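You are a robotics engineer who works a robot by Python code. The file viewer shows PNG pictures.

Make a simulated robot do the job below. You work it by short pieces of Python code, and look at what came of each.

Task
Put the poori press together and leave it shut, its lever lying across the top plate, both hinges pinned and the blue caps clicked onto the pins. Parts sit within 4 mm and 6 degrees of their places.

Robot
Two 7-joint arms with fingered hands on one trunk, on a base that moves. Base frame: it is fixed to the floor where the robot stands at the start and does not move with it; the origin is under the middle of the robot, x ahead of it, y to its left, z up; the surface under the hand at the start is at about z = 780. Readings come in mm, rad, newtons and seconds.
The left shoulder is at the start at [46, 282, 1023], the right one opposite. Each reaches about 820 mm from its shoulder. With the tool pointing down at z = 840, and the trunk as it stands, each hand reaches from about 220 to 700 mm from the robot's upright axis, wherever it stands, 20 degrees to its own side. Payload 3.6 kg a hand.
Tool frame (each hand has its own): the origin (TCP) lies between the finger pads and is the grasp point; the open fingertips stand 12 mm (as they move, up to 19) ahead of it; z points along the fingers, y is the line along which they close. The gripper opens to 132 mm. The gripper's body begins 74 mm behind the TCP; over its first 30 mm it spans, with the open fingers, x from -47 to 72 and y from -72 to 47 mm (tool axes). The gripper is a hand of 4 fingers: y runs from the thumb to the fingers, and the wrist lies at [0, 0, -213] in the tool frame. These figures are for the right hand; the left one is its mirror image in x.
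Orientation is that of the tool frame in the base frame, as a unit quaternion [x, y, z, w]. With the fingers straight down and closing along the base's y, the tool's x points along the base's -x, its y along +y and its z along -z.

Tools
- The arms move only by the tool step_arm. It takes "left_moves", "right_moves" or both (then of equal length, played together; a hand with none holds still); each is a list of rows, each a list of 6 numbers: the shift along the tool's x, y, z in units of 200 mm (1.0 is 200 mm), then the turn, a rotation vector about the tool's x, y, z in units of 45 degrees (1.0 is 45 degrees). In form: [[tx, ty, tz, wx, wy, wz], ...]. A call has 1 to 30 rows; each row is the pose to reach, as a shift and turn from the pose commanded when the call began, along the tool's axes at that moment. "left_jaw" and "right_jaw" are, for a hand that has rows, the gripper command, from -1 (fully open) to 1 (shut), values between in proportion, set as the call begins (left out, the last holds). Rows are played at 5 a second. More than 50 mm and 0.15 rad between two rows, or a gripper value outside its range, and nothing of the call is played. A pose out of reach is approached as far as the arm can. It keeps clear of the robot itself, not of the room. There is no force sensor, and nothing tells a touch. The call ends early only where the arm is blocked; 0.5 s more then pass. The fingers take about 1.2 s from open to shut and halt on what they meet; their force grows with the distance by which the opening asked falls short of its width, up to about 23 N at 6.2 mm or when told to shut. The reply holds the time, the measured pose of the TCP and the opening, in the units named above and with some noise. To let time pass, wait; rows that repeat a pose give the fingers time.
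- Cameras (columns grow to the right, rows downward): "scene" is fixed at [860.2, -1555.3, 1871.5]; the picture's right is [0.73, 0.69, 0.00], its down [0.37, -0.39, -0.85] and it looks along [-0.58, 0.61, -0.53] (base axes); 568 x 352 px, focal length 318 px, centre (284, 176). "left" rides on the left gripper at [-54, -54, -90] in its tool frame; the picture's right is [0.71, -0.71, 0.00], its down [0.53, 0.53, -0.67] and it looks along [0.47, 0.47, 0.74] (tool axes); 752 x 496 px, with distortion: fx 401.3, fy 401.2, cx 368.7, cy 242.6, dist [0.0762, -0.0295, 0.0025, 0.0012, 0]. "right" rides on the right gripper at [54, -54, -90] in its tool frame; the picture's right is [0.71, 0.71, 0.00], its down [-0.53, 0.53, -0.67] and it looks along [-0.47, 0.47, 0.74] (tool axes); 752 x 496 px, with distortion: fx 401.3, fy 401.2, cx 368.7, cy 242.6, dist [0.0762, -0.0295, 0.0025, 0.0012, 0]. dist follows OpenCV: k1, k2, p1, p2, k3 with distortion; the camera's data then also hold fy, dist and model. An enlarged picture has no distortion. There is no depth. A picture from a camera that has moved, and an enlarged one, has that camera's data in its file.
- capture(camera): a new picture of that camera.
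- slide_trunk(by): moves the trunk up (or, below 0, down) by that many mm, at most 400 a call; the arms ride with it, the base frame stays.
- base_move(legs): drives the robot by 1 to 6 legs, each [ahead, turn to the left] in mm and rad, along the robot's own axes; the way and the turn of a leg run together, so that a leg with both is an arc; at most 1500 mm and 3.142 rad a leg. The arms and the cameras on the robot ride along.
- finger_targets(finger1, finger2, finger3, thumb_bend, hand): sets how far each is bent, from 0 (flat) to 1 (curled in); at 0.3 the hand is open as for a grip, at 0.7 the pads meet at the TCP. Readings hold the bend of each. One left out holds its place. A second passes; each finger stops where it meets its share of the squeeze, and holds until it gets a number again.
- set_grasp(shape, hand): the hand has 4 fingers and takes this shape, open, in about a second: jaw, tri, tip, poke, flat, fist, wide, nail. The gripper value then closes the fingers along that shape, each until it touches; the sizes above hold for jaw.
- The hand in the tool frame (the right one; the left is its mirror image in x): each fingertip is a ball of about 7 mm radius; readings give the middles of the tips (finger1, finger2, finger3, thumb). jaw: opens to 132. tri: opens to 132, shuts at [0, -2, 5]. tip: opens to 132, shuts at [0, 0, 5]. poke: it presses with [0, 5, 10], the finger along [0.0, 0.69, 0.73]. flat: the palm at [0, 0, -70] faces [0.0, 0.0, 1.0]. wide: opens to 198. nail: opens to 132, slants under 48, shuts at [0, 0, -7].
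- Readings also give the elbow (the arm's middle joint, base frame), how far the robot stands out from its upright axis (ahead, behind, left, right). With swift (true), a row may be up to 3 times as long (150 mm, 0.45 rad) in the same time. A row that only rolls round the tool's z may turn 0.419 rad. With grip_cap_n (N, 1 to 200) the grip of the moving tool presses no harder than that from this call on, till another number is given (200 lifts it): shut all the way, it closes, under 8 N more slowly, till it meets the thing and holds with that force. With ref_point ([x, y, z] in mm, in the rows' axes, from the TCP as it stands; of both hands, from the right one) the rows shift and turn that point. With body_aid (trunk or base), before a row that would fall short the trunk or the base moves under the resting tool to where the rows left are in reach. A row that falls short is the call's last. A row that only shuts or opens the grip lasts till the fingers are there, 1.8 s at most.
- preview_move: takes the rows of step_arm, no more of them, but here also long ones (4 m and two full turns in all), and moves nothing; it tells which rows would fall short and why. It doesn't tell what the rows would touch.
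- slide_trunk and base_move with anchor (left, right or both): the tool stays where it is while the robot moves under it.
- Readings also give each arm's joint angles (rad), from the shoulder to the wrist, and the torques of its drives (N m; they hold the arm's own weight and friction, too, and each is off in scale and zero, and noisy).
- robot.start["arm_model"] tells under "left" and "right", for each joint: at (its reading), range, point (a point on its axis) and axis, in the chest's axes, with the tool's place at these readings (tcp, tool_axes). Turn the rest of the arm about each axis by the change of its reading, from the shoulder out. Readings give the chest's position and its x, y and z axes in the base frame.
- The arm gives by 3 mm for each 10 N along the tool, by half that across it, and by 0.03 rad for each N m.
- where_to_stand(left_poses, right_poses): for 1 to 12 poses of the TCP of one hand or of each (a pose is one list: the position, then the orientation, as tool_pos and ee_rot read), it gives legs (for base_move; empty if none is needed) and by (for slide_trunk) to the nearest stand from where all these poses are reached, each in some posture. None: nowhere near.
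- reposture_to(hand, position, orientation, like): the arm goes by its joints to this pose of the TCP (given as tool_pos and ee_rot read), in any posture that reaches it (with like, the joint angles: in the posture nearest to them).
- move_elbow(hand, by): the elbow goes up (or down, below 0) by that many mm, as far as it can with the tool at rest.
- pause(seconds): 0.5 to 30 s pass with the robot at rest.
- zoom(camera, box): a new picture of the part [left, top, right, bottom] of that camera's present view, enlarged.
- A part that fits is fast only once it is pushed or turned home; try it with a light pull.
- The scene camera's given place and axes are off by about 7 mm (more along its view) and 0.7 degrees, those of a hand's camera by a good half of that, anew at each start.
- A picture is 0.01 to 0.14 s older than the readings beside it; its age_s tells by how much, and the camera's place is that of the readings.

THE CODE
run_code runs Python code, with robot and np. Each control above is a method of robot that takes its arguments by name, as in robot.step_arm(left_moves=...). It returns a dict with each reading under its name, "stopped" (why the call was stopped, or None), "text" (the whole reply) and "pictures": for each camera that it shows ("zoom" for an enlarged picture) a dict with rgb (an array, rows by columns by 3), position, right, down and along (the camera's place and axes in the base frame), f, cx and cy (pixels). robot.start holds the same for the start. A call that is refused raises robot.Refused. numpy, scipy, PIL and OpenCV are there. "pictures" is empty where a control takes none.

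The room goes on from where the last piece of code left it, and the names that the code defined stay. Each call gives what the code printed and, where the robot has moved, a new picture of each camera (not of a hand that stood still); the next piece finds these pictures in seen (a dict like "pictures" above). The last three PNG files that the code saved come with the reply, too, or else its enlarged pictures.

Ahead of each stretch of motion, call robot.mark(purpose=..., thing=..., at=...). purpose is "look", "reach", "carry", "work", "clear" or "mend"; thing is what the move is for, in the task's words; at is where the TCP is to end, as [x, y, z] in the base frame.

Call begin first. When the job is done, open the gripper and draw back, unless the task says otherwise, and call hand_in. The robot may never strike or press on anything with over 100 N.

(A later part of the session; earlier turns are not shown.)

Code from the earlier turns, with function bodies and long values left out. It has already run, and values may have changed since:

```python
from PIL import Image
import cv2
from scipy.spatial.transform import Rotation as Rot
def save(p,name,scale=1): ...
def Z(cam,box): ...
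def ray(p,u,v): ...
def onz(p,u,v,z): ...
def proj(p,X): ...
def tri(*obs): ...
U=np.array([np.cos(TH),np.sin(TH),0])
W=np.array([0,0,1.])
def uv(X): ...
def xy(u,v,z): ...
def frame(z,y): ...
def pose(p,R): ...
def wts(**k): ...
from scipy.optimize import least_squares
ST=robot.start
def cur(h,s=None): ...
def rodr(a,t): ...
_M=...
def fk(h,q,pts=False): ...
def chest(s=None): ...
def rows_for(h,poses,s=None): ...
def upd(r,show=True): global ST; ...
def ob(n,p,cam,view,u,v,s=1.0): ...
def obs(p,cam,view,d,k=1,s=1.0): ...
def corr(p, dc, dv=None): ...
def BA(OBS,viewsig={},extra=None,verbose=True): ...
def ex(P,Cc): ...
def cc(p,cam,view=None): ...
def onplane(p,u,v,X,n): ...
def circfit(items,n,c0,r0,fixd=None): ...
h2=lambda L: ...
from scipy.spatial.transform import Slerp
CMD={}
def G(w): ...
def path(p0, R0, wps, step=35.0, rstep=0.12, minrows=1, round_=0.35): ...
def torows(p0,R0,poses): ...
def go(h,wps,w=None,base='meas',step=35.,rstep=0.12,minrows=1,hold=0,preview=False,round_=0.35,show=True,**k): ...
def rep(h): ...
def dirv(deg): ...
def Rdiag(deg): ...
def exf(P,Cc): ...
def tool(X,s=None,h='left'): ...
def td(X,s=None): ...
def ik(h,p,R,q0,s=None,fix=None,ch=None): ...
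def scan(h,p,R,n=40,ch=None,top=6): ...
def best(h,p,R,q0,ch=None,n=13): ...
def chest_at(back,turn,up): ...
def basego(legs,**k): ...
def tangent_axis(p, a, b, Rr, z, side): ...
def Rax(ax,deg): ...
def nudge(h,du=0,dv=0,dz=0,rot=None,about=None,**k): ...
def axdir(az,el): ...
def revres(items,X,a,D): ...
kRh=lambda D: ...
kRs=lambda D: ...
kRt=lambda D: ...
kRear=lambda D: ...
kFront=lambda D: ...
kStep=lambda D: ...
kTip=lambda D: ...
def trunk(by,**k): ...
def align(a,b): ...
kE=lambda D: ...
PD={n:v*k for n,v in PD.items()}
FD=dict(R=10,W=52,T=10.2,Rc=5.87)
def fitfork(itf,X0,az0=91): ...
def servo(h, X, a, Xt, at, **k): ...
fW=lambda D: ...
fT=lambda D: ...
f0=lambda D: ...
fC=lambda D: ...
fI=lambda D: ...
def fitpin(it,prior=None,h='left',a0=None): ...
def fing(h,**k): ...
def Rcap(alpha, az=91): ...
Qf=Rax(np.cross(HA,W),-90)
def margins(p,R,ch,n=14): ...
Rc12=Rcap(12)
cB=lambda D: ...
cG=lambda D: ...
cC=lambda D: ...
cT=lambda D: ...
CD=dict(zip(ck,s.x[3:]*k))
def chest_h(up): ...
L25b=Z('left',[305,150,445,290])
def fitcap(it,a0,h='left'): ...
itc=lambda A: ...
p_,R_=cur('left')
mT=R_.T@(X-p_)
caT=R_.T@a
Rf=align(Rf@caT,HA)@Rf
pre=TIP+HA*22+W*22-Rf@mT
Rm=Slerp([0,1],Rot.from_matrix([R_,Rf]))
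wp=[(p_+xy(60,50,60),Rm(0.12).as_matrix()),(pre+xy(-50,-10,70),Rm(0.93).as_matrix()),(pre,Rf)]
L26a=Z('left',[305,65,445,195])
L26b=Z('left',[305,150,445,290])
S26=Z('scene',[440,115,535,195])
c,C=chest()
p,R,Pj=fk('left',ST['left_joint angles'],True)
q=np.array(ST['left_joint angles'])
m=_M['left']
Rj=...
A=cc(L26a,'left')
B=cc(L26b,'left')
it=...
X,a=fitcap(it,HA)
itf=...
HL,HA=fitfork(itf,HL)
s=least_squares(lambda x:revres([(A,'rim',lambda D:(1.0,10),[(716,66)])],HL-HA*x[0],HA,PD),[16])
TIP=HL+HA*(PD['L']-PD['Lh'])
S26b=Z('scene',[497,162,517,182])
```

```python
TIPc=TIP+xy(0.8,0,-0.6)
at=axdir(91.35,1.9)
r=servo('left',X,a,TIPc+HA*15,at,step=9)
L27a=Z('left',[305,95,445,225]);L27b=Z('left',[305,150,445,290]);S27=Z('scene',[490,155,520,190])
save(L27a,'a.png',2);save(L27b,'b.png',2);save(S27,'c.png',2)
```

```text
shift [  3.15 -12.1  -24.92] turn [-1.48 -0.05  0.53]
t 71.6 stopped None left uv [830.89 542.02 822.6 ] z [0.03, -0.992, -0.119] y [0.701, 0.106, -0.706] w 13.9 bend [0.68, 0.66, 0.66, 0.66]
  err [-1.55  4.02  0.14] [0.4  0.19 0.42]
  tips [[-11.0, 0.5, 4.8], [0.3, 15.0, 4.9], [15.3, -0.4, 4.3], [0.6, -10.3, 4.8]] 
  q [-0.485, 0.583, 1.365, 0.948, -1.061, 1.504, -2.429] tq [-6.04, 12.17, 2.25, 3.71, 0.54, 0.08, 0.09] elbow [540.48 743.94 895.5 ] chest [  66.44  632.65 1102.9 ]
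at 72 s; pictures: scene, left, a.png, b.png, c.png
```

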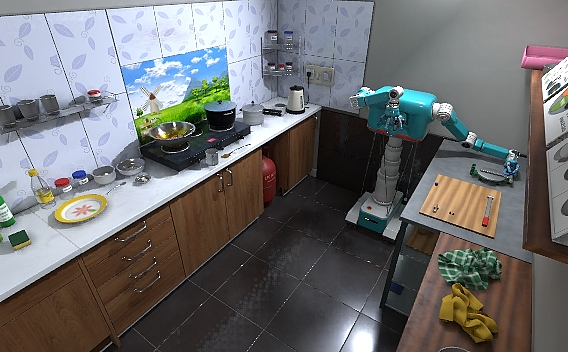

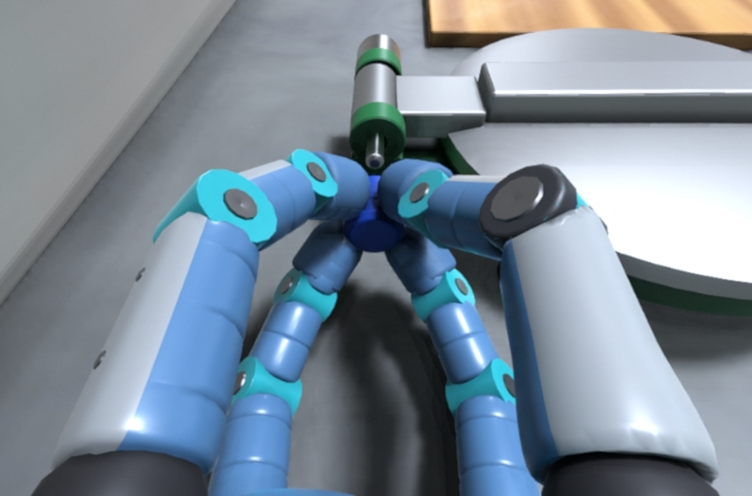

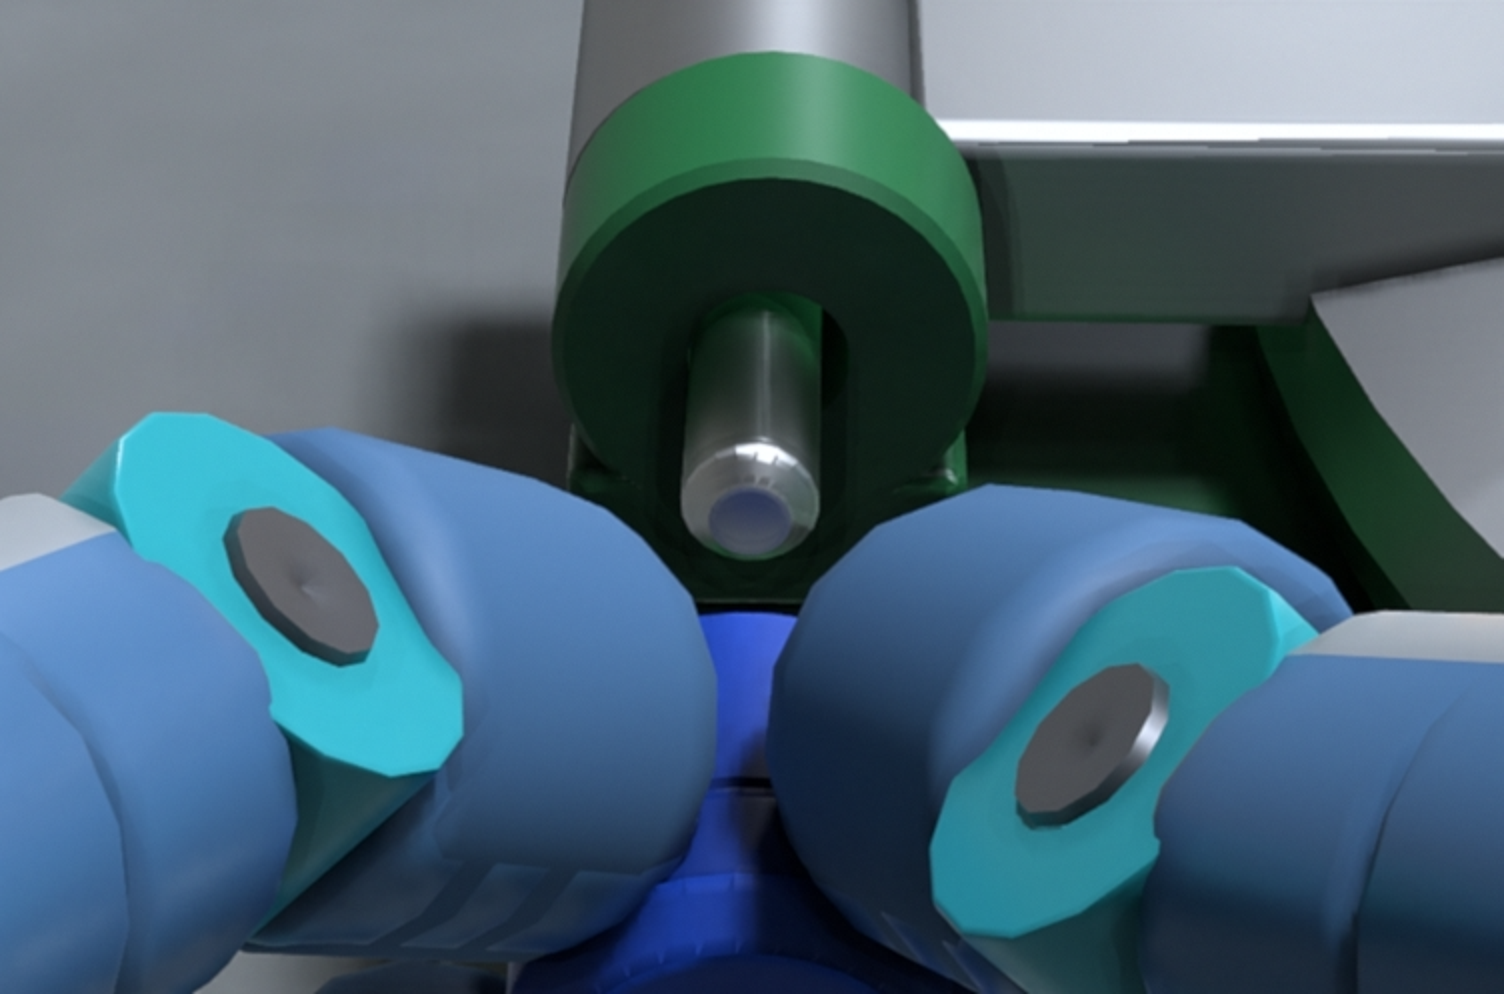

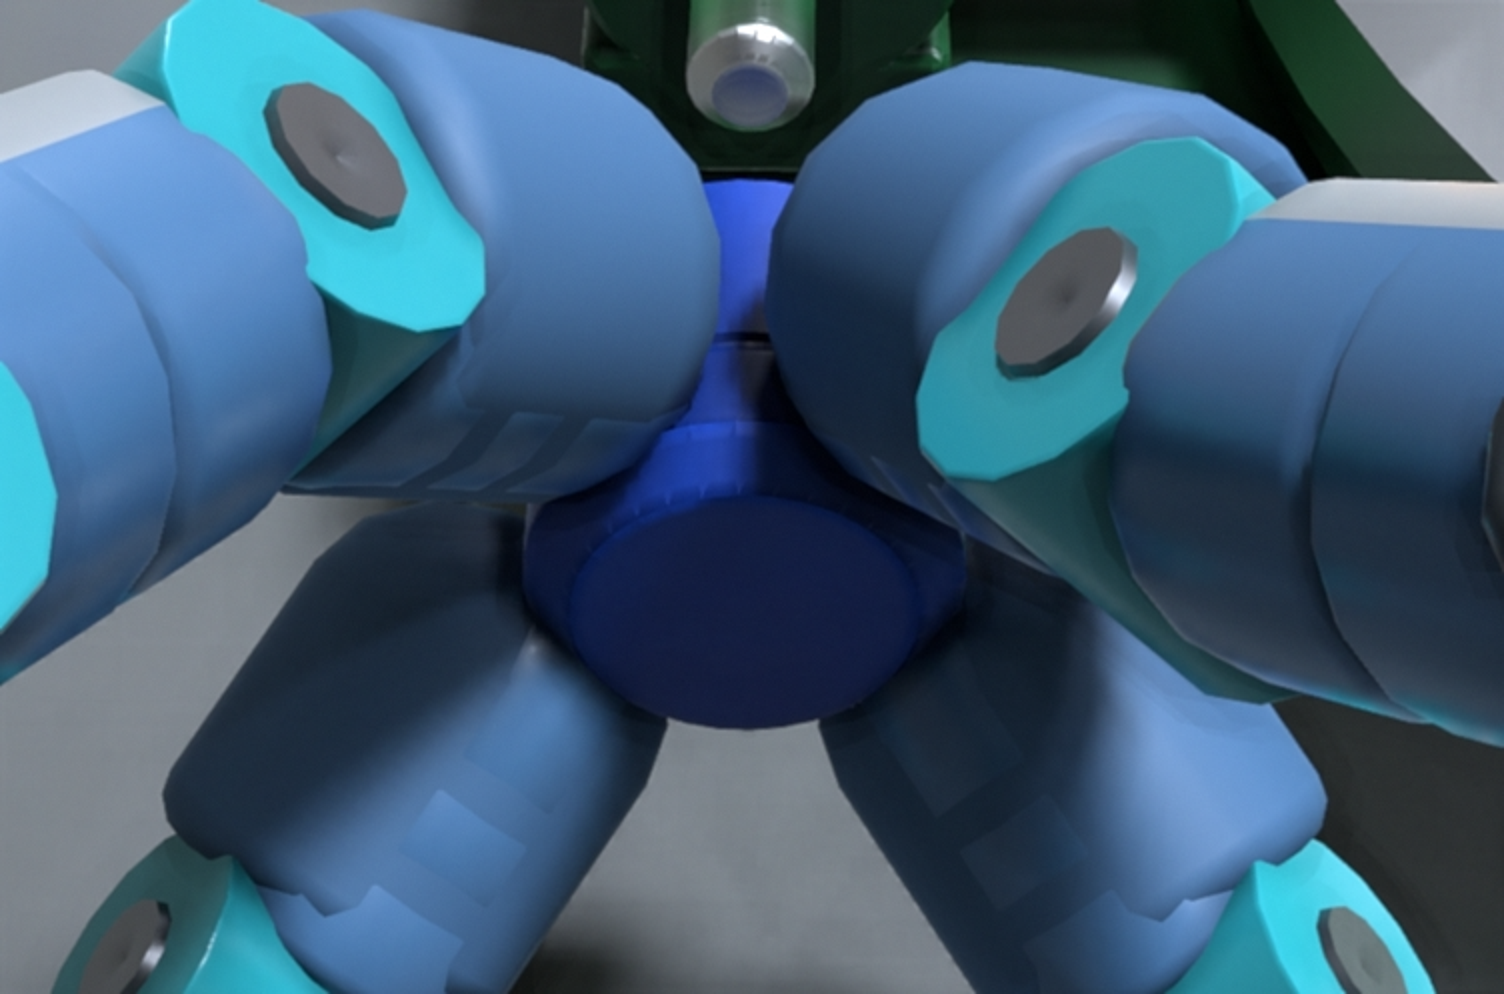

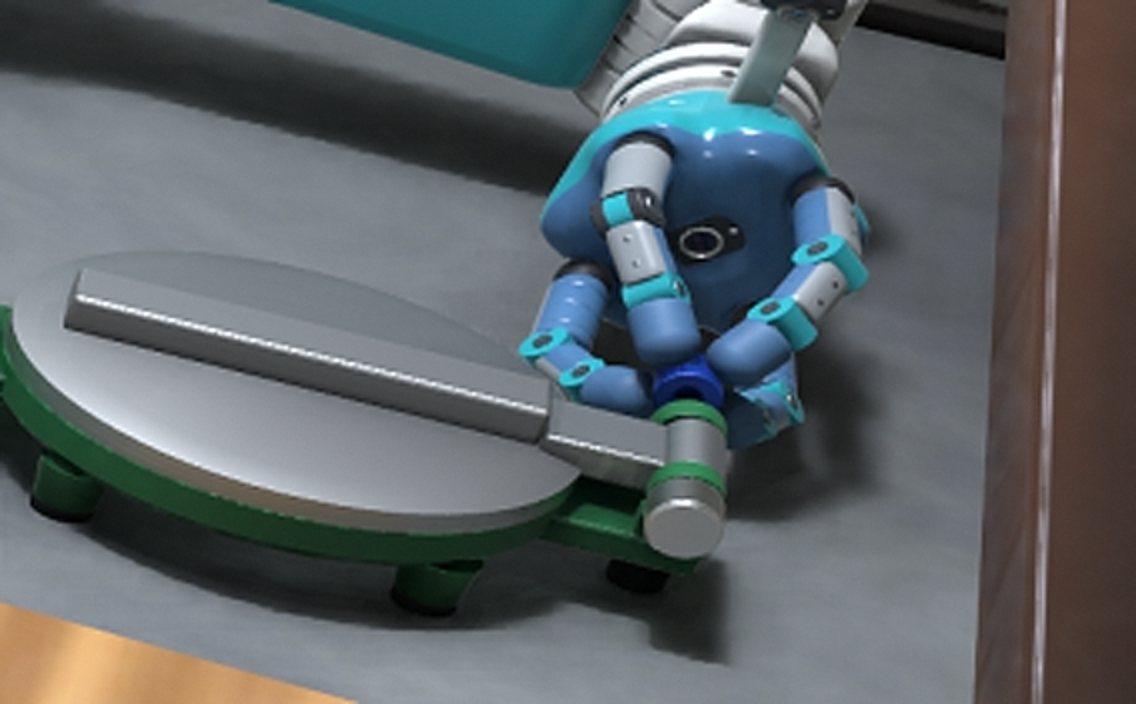

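```python
L27c=Z('left',[310,25,450,175]);save(L27c,'a.png',2)
A=cc(L27a,'left');B=cc(L27b,'left')
it=[(B,'rim',cB,[(750,180)]),(B,'rim',cG,[(749,339)]),(B,'rim',cC,[(748,421)]),(B,'rim',lambda D:(D['H'],D['Rt']+0.3),[(570,610),(920,612),(745,495),(745,730)]),(B,'side',kE,[(523,570),(966,570)])]
X,a=fitcap(it,HA)
```

```text
mouth [830.39 526.79 818.64] axis [-0.033, 0.999, 0.009] in hand [ 2.13  0.95 15.57] [6.29 0.14] res 0.15
at 72 s; pictures: a.png
```

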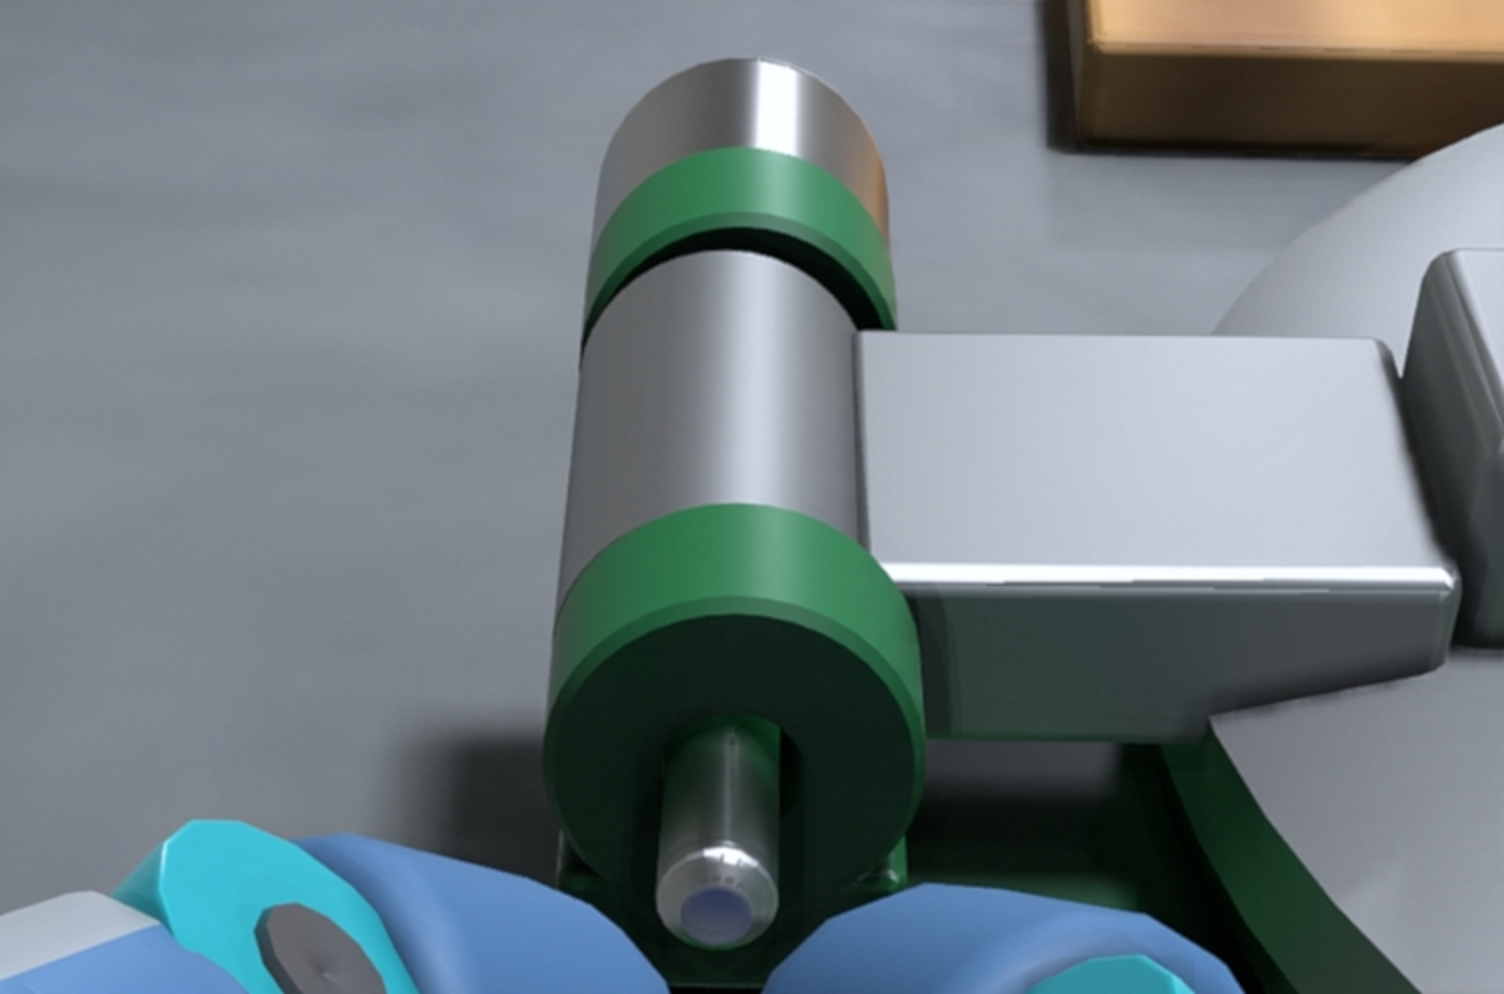

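```python
C_=cc(L27c,'left')
itf=[(C_,'side',kE,[(583,320),(897,315),(543,755),(927,760)]),(C_,'rim',f0,[(742,148)]),(C_,'rim',fT,[(740,212)]),(C_,'rim',fI,[(738,503)]),(C_,'rim',fW,[(736,596)])]
HL,HA=fitfork(itf,HL)
for s_ in (63,64):
    T_=onplane(A,750/2,521/2,HL+HA*s_,HA);print(s_,uv(T_),'off axis',uv(T_-HL-HA*s_))
s=least_squares(lambda x:revres([(A,'rim',lambda D:(0,3.04),[(681,498),(820,500),(751,438),(750,560)])],x,HA,PD),HL+HA*62.5);print('by size',uv(s.x),(s.x-HL)@HA,s.fun)
T_=onplane(A,750/2,521/2,HL+HA*63.7,HA)
print('mouth to tip',uv(T_-X),'lateral',uv((T_-X)-HA*((T_-X)@HA)))
```

```text
hole [830.97 448.64 820.89] 91.06670498433826 0.06
63 [830.58 511.65 820.37] off axis [ 0.78  0.01 -0.52]
64 [830.56 512.65 821.14] off axis [0.78 0.01 0.24]
by size [830.54 513.02 822.52] 64.3733184418256 [-0.09 -0.09  0.11  0.11]
mouth to tip [  0.17 -14.44   2.27] lateral [-0.09 -0.    2.27]
at 72 s; pictures: none, as the robot has not moved
```

```python
S27b=Z('scene',[502,170,516,186])
def overlay(p,circles,name,scale=2,pts=()):
    im=np.array(Image.fromarray(p['rgb'].astype(np.uint8)).resize((p['rgb'].shape[1]*scale,p['rgb'].shape[0]*scale),Image.BICUBIC))
    for c0,a0,r0,col in circles:
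        e1=np.cross(a0,[.3,.1,1]);e1/=np.linalg.norm(e1);e2=np.cross(a0,e1);t=np.linspace(0,2*np.pi,40,endpoint=False)
        for u,v in proj(p,c0+r0*(np.outer(np.cos(t),e1)+np.outer(np.sin(t),e2))): cv2.circle(im,(int(round(u*scale)),int(round(v*scale))),1,col,-1)
    Image.fromarray(im).save(name)
s=cc(S27b,'scene','S');Y=(255,255,0);Rr_=(255,0,0)
overlay(s,[(HL-HA*16.2-W*0.7,HA,9,Y),(HL+HA*51.3,HA,10,Y),(HL+HA*9.5,HA,10,Y),(X,a,9,Rr_),(X,a,3.9,Rr_)],'a.png',3)
```

```text
at 72 s; pictures: a.png
```

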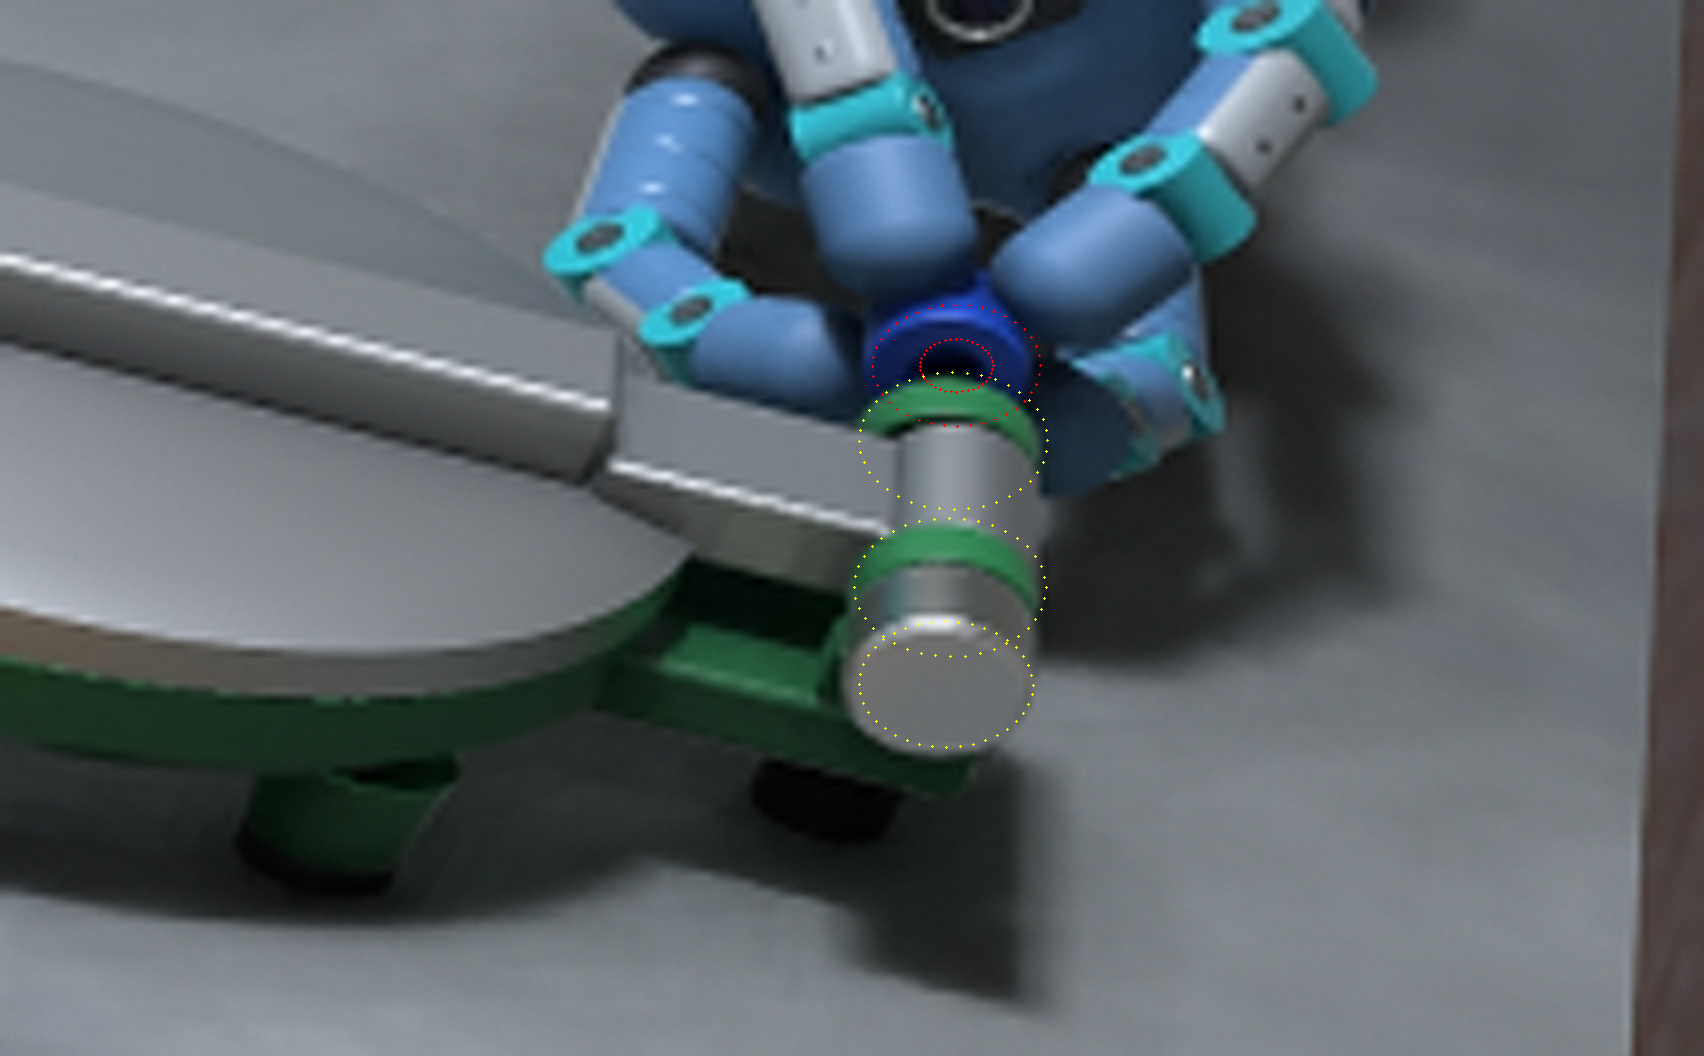

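```python
robot.mark(purpose='work',thing='blue cap',at=[float(x) for x in cur('left')[0]-HA*26+2*W])
pc,Rc_=CMD['left'];lat=xy(-0.1,0,2.1)
r=go('left',[(pc+lat-HA*6,Rc_),(pc+lat-HA*19.5,Rc_)],base='cmd',step=4,round_=0.1)
L28c=Z('left',[305,50,450,250]);S28b=Z('scene',[502,170,516,186])
save(L28c,'a.png',2);save(S28b,'b.png',2)
```

```text
t 73.5 stopped None left uv [830.92 521.23 825.6 ] z [0.03, -0.992, -0.119] y [0.701, 0.106, -0.706] w 14.6 bend [0.68, 0.66, 0.66, 0.66]
  err [-1.78  2.73  1.04] [0.4  0.19 0.42]
  tips [[-11.0, 0.5, 4.8], [-0.1, 14.5, 4.1], [15.0, -0.3, 3.5], [0.6, -10.3, 4.8]] 
  q [-0.463, 0.578, 1.342, 0.995, -1.073, 1.461, -2.402] tq [-5.05, 11.59, 1.98, 3.36, 0.47, 0.04, 0.01] elbow [539.2  736.85 893.3 ] chest [  66.45  632.75 1102.9 ]
at 73 s; pictures: scene, left, a.png, b.png
```

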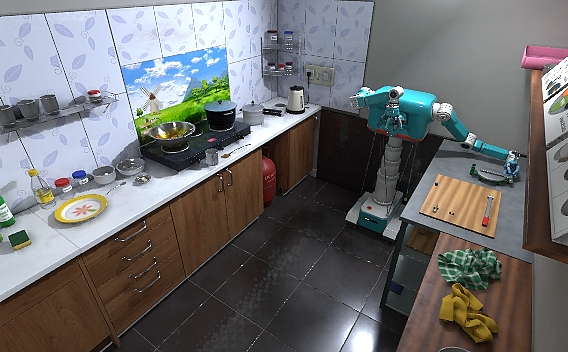

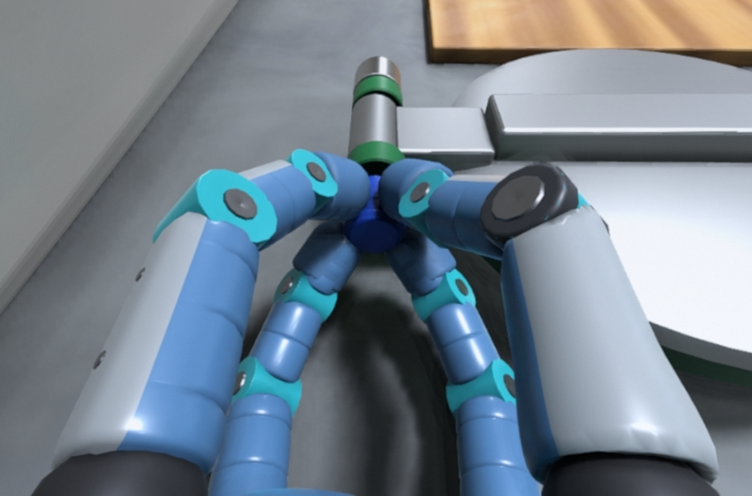

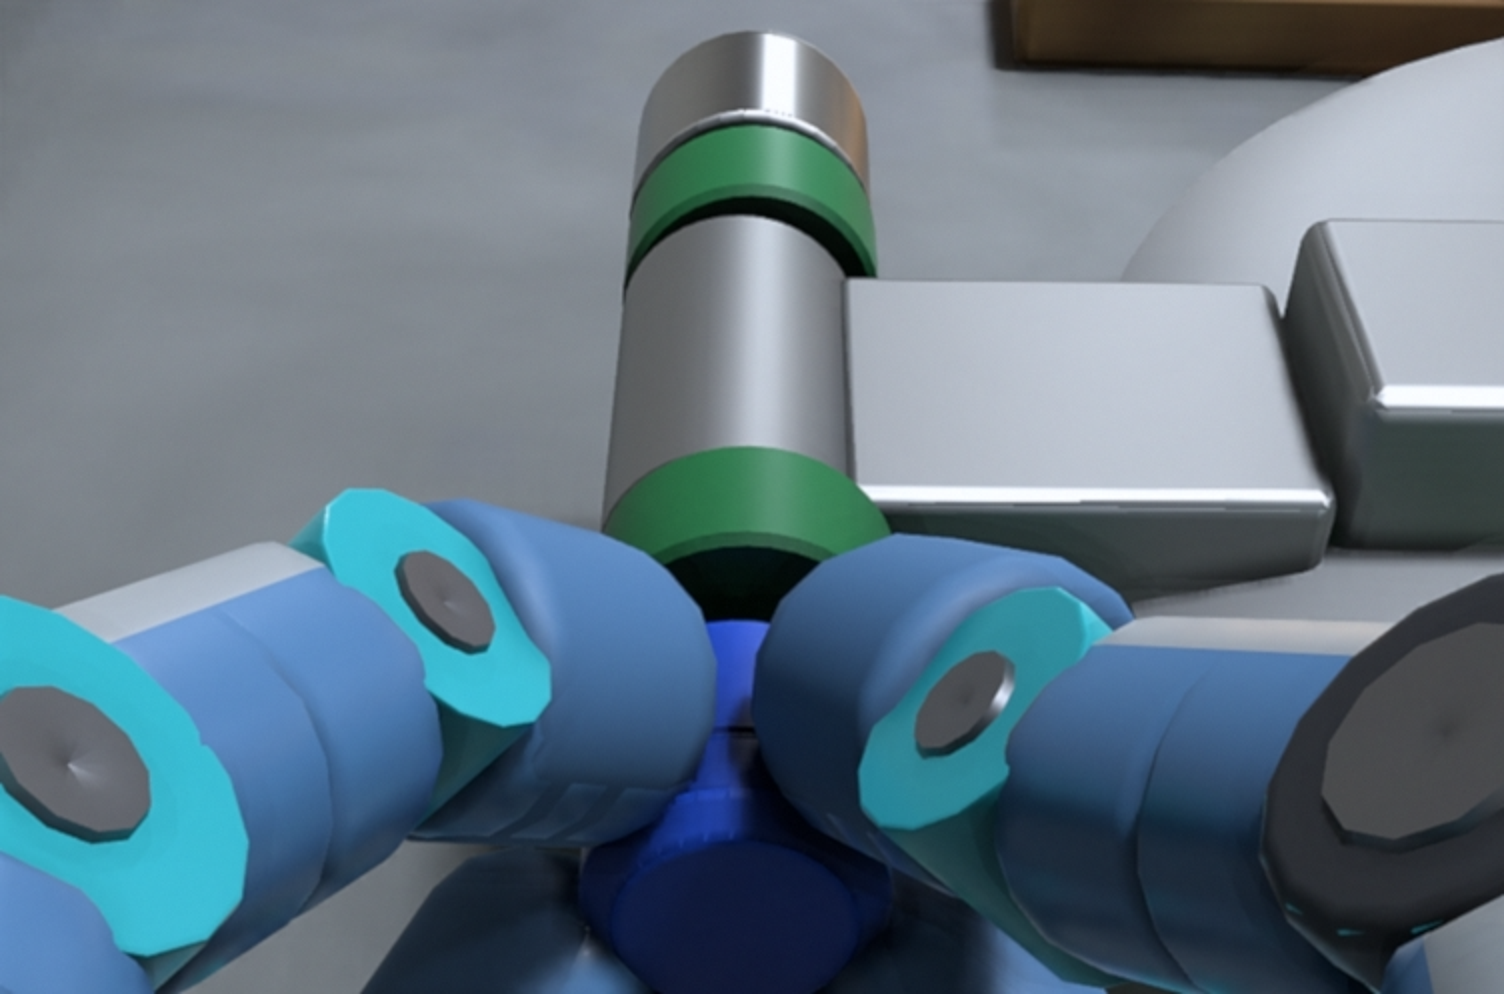

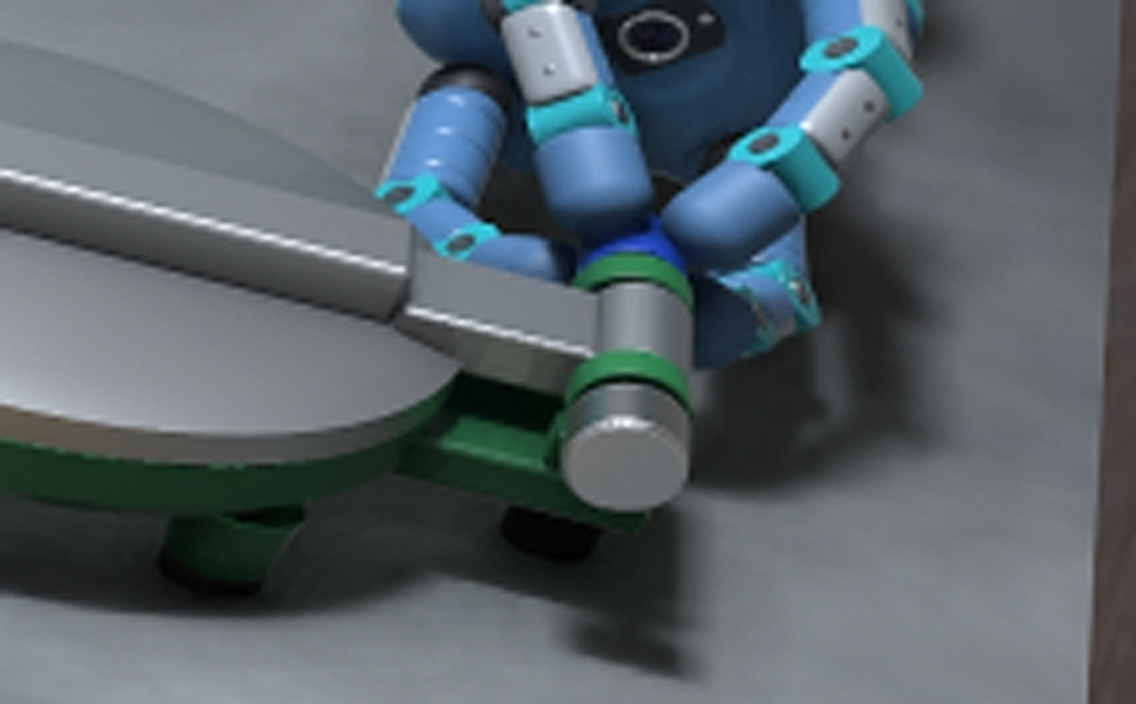

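```python
L28b=Z('left',[305,150,445,290]);save(L28b,'b.png',2)
C_=cc(L28c,'left')
itf=[(C_,'side',kE,[(627,270),(877,265)]),(C_,'rim',f0,[(752,125)]),(C_,'rim',fT,[(750,185)]),(C_,'rim',fI,[(748,447)]),(C_,'rim',fW,[(747,532),(615,535),(886,525)][:1])]
s=least_squares(lambda x:revres(itf,x,HA,FD),HL);HL2=s.x;print(uv(HL2),s.fun)
s=least_squares(lambda x:revres([(C_,'rim',lambda D:(1.0,10),[(757,31)])],HL2-HA*x[0],HA,PD),[16]);print('head rear (14.57 when home)',s.x)
C0=cc(L27c,'left');s=least_squares(lambda x:revres([(C0,'rim',lambda D:(1.0,10),[(750,58)])],HL-HA*x[0],HA,PD),[16]);print('before',s.x)
```

```text
[830.87 447.96 821.5 ] [-0.17 -0.17  0.17 -0.03 -0.07 -0.03]
head rear (14.57 when home) [16.81]
before [13.91]
at 73 s; pictures: b.png
```

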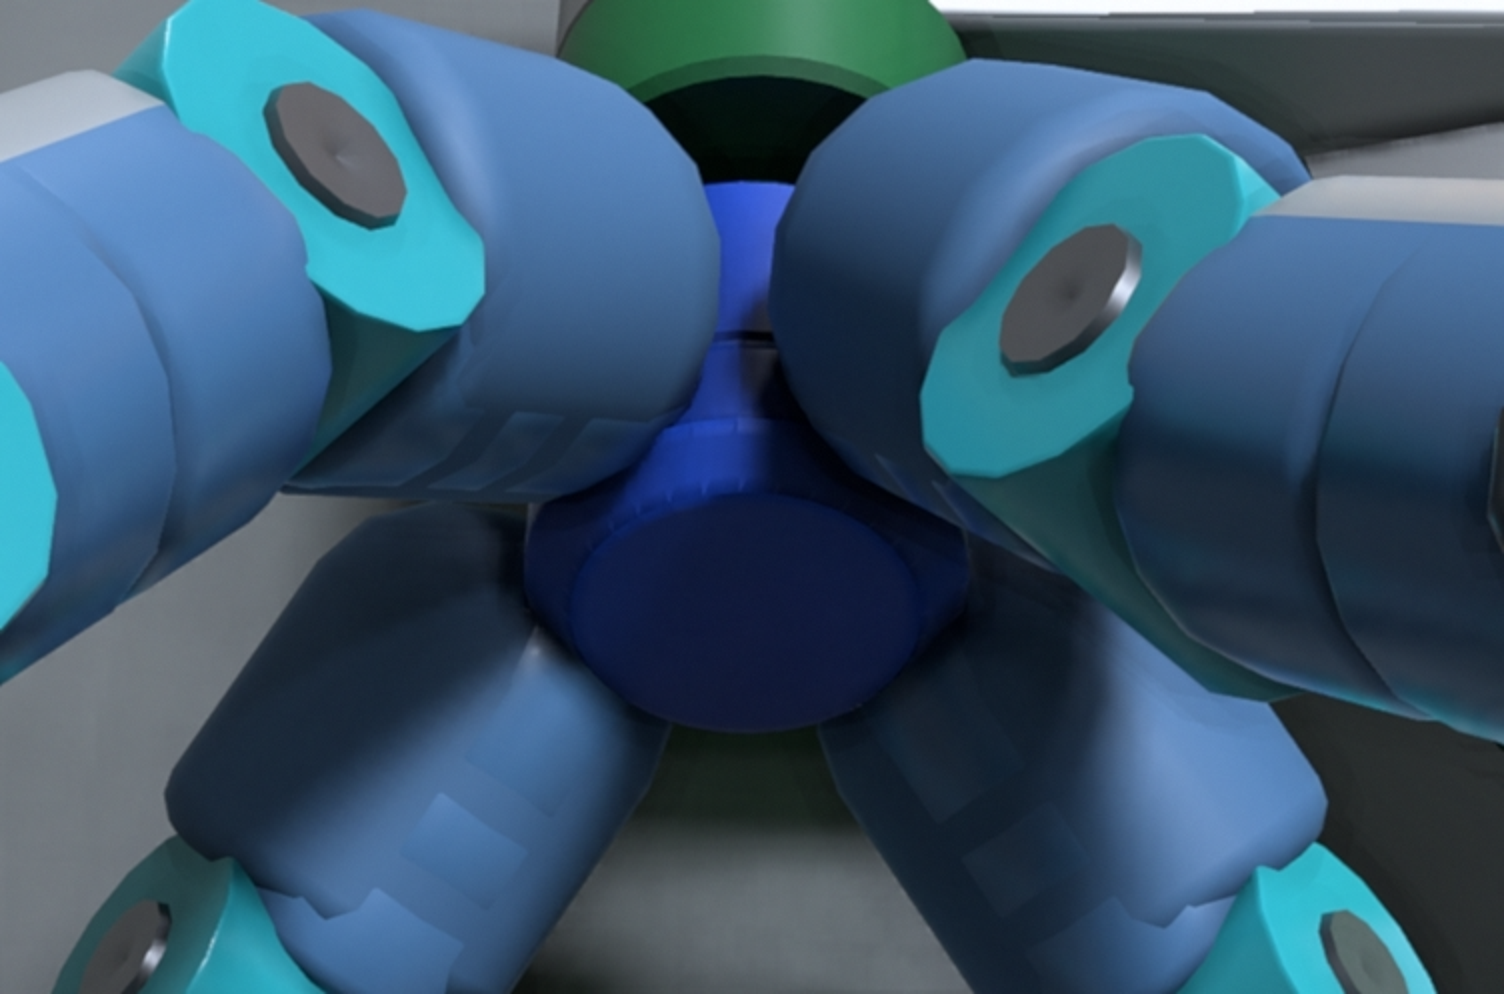

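```python
r=nudge('left',*uv(HA*2.8),step=2)
L29c=Z('left',[305,50,450,250]);L29b=Z('left',[305,150,445,290]);S29b=Z('scene',[502,170,516,186])
save(L29c,'a.png',2);save(S29b,'c.png',2);save(L29b,'b.png',2)
```

```text
t 74.6 stopped None left uv [831.63 524.35 825.2 ] z [0.03, -0.992, -0.119] y [0.701, 0.106, -0.706] w 14.7 bend [0.67, 0.66, 0.66, 0.66]
  err [-1.02  3.05  0.64] [0.4  0.19 0.42]
  tips [[-11.0, 0.5, 4.8], [-0.1, 14.5, 4.1], [15.0, -0.3, 3.5], [0.5, -11.3, 4.0]] 
  q [-0.468, 0.579, 1.346, 0.986, -1.07, 1.468, -2.405] tq [-5.71, 12.54, 2.16, 3.57, 0.56, 0.11, 0.05] elbow [538.78 738.87 895.5 ] chest [  66.53  632.63 1102.9 ]
at 75 s; pictures: scene, left, a.png, c.png, b.png
```

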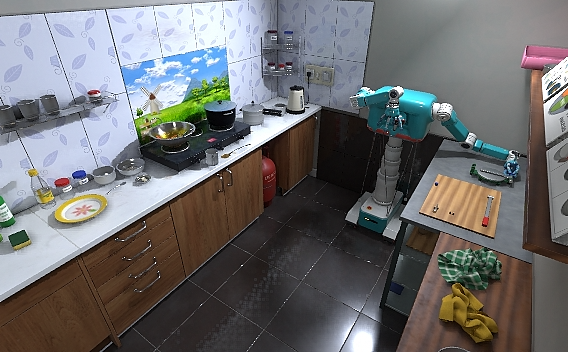

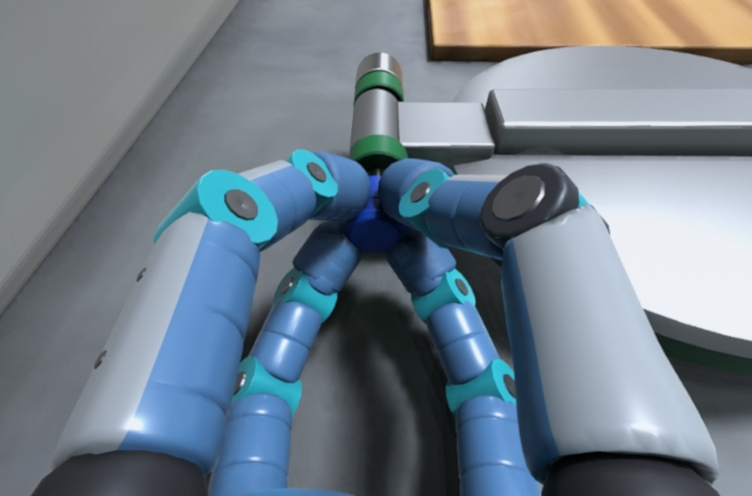

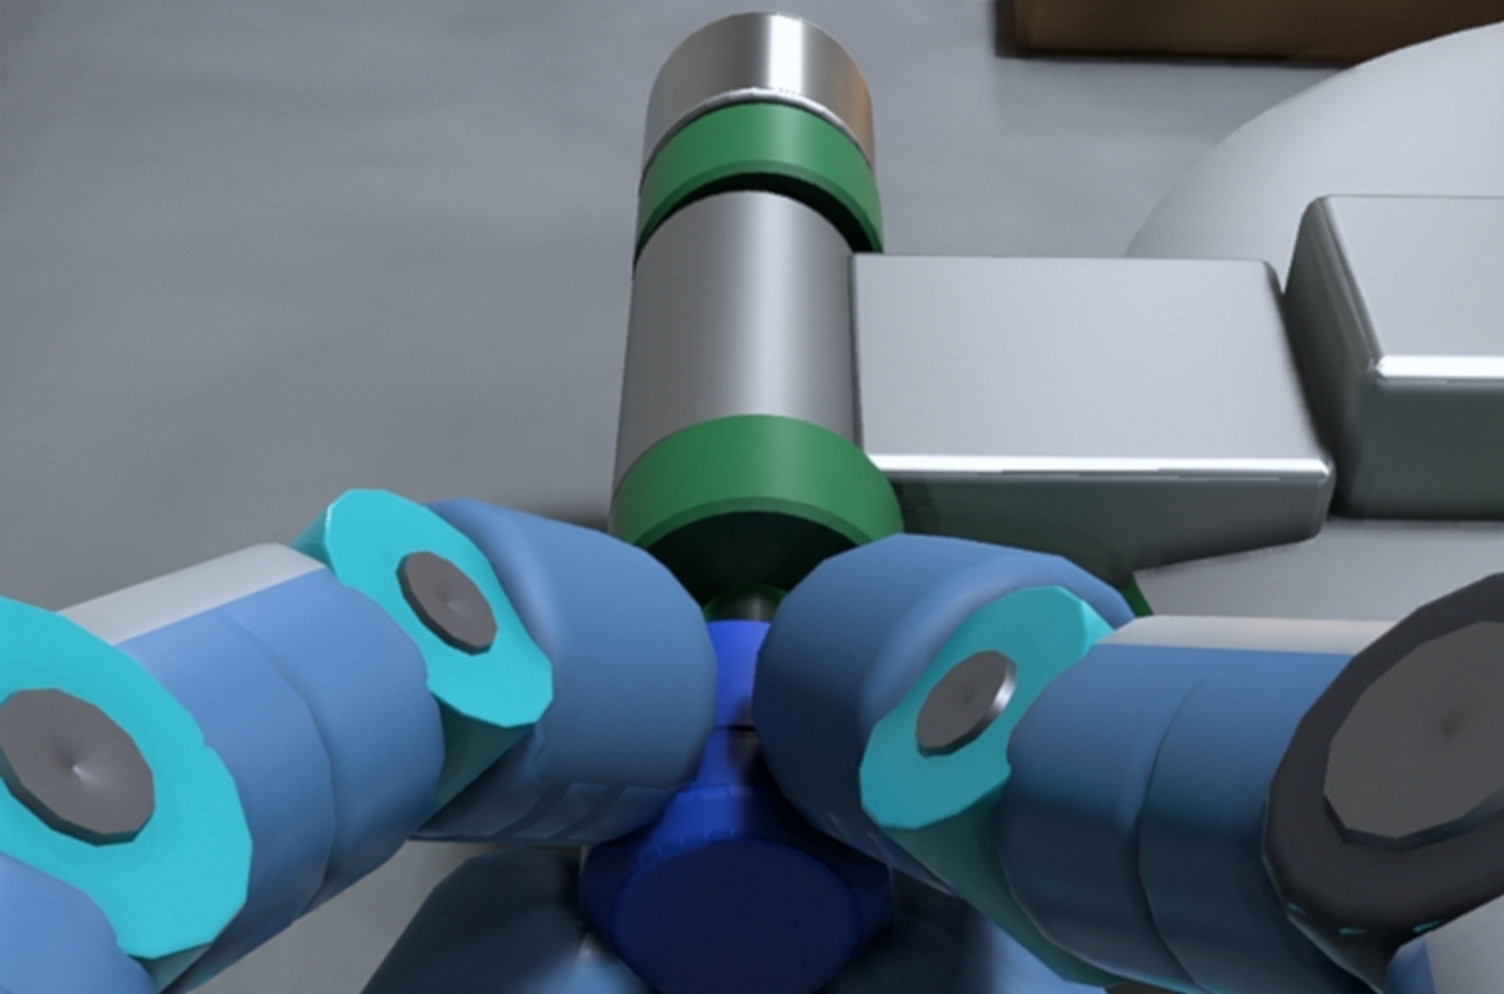

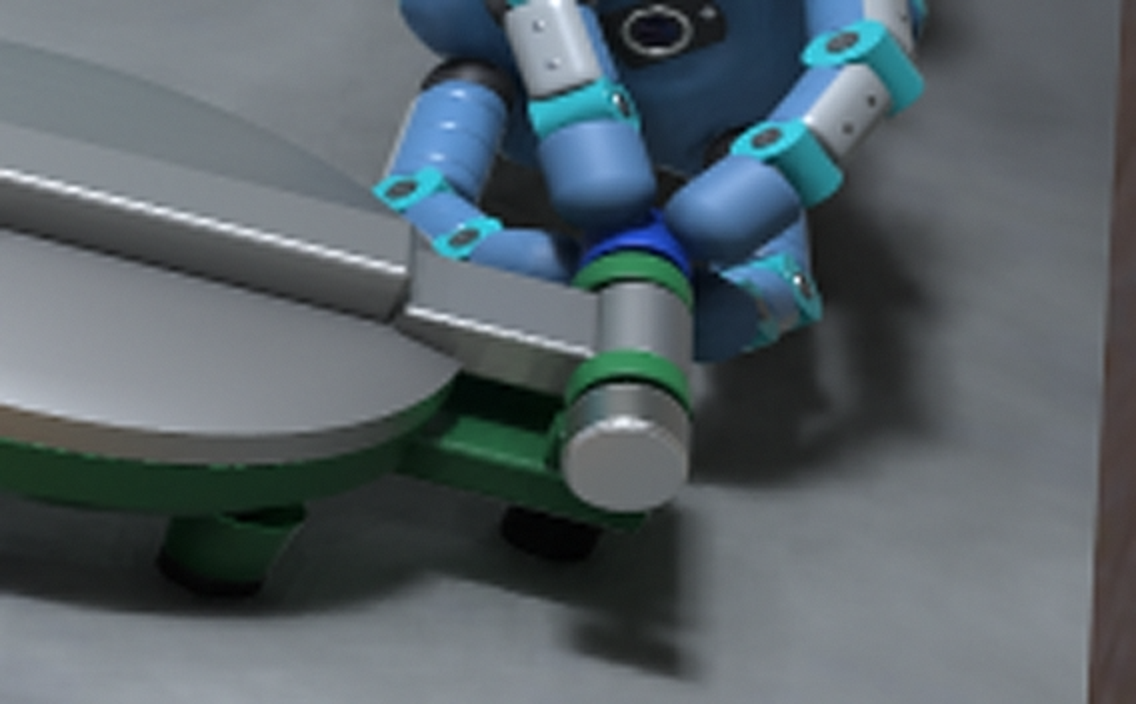

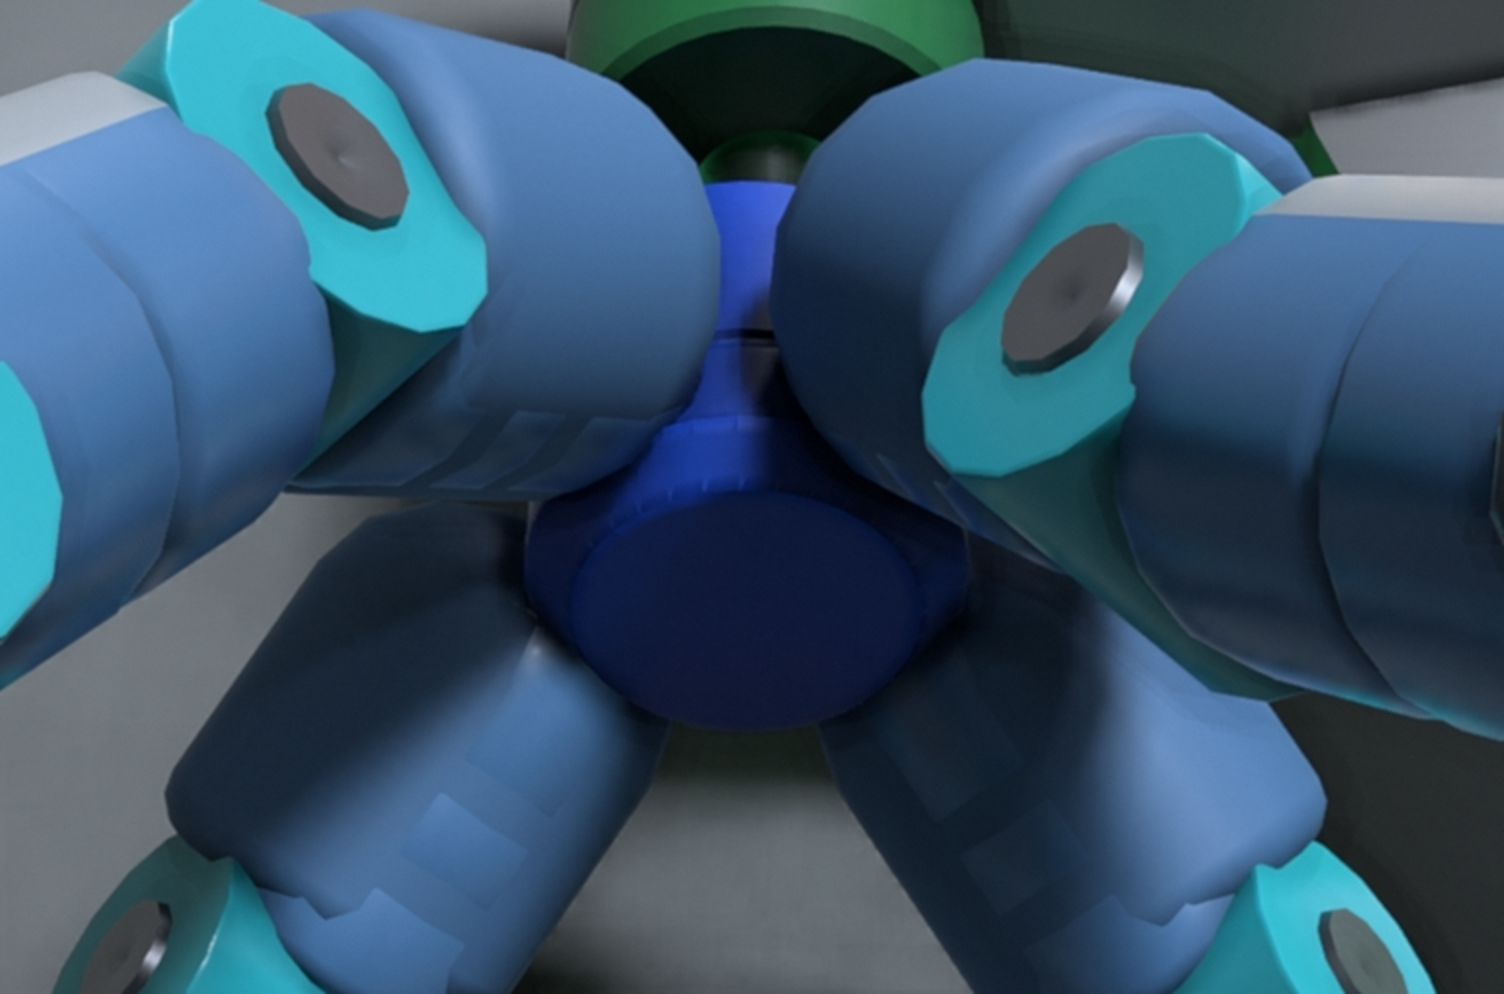

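```python
HEAD=HL-HA*16.2
def Rcaphand(yaw,el):
    z=-axdir(91.05+yaw,el);return Rtool(z,-W)
def Rtool(z,dg,h='left'):
    z=z/np.linalg.norm(z);d=dg-z*(dg@z);d/=np.linalg.norm(d);s=np.cross(d,z)
    y=(d-s)/2**.5 if h=='left' else (d+s)/2**.5
    return frame(z,y)
print(uv(Rcaphand(0,7)@np.array([1,1,0])/2**.5),uv(Rtool(-W,U,'right')@np.array([-1,1,0])/2**.5))
def standof(r):
    if r['legs'] is None: return None
    x,y,h=ST['robot x, y, heading']
    for d,t in r['legs']:
        if abs(t)<1e-6: x+=d*np.cos(h);y+=d*np.sin(h)
        else: x+=d/t*(np.sin(h+t)-np.sin(h));y-=d/t*(np.cos(h+t)-np.cos(h));h+=t
    return uv([x,y,0])[:2].round(),round(np.degrees(h)-11),r['by']
for yaw in (0,8,15,25):
  for raz,rel in ((20,30),(25,45)):
    Rl=Rcaphand(yaw,7);Rr=Rtool(axdir(raz,-rel),-W,'right')
    r=robot.where_to_stand(left_poses=[pose(HL+HA*70+3*W,Rl)],right_poses=[pose(HEAD-HA*12,Rr)])
    print(yaw,raz,rel,standof(r))
Rp_=cc(seen['right'],'right') if 'right' in seen else None
Rp_=robot.capture(camera='right')['pictures']['right'];save(Rp_,'a.png',2)
```

```text
[-0.    0.12 -0.99] [ 1. -0.  0.]
0 20 30 None
0 25 45 None
8 20 30 None
8 25 45 None
15 20 30 None
15 25 45 None
25 20 30 None
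25 25 45 None
at 75 s; pictures: scene, a.png
```

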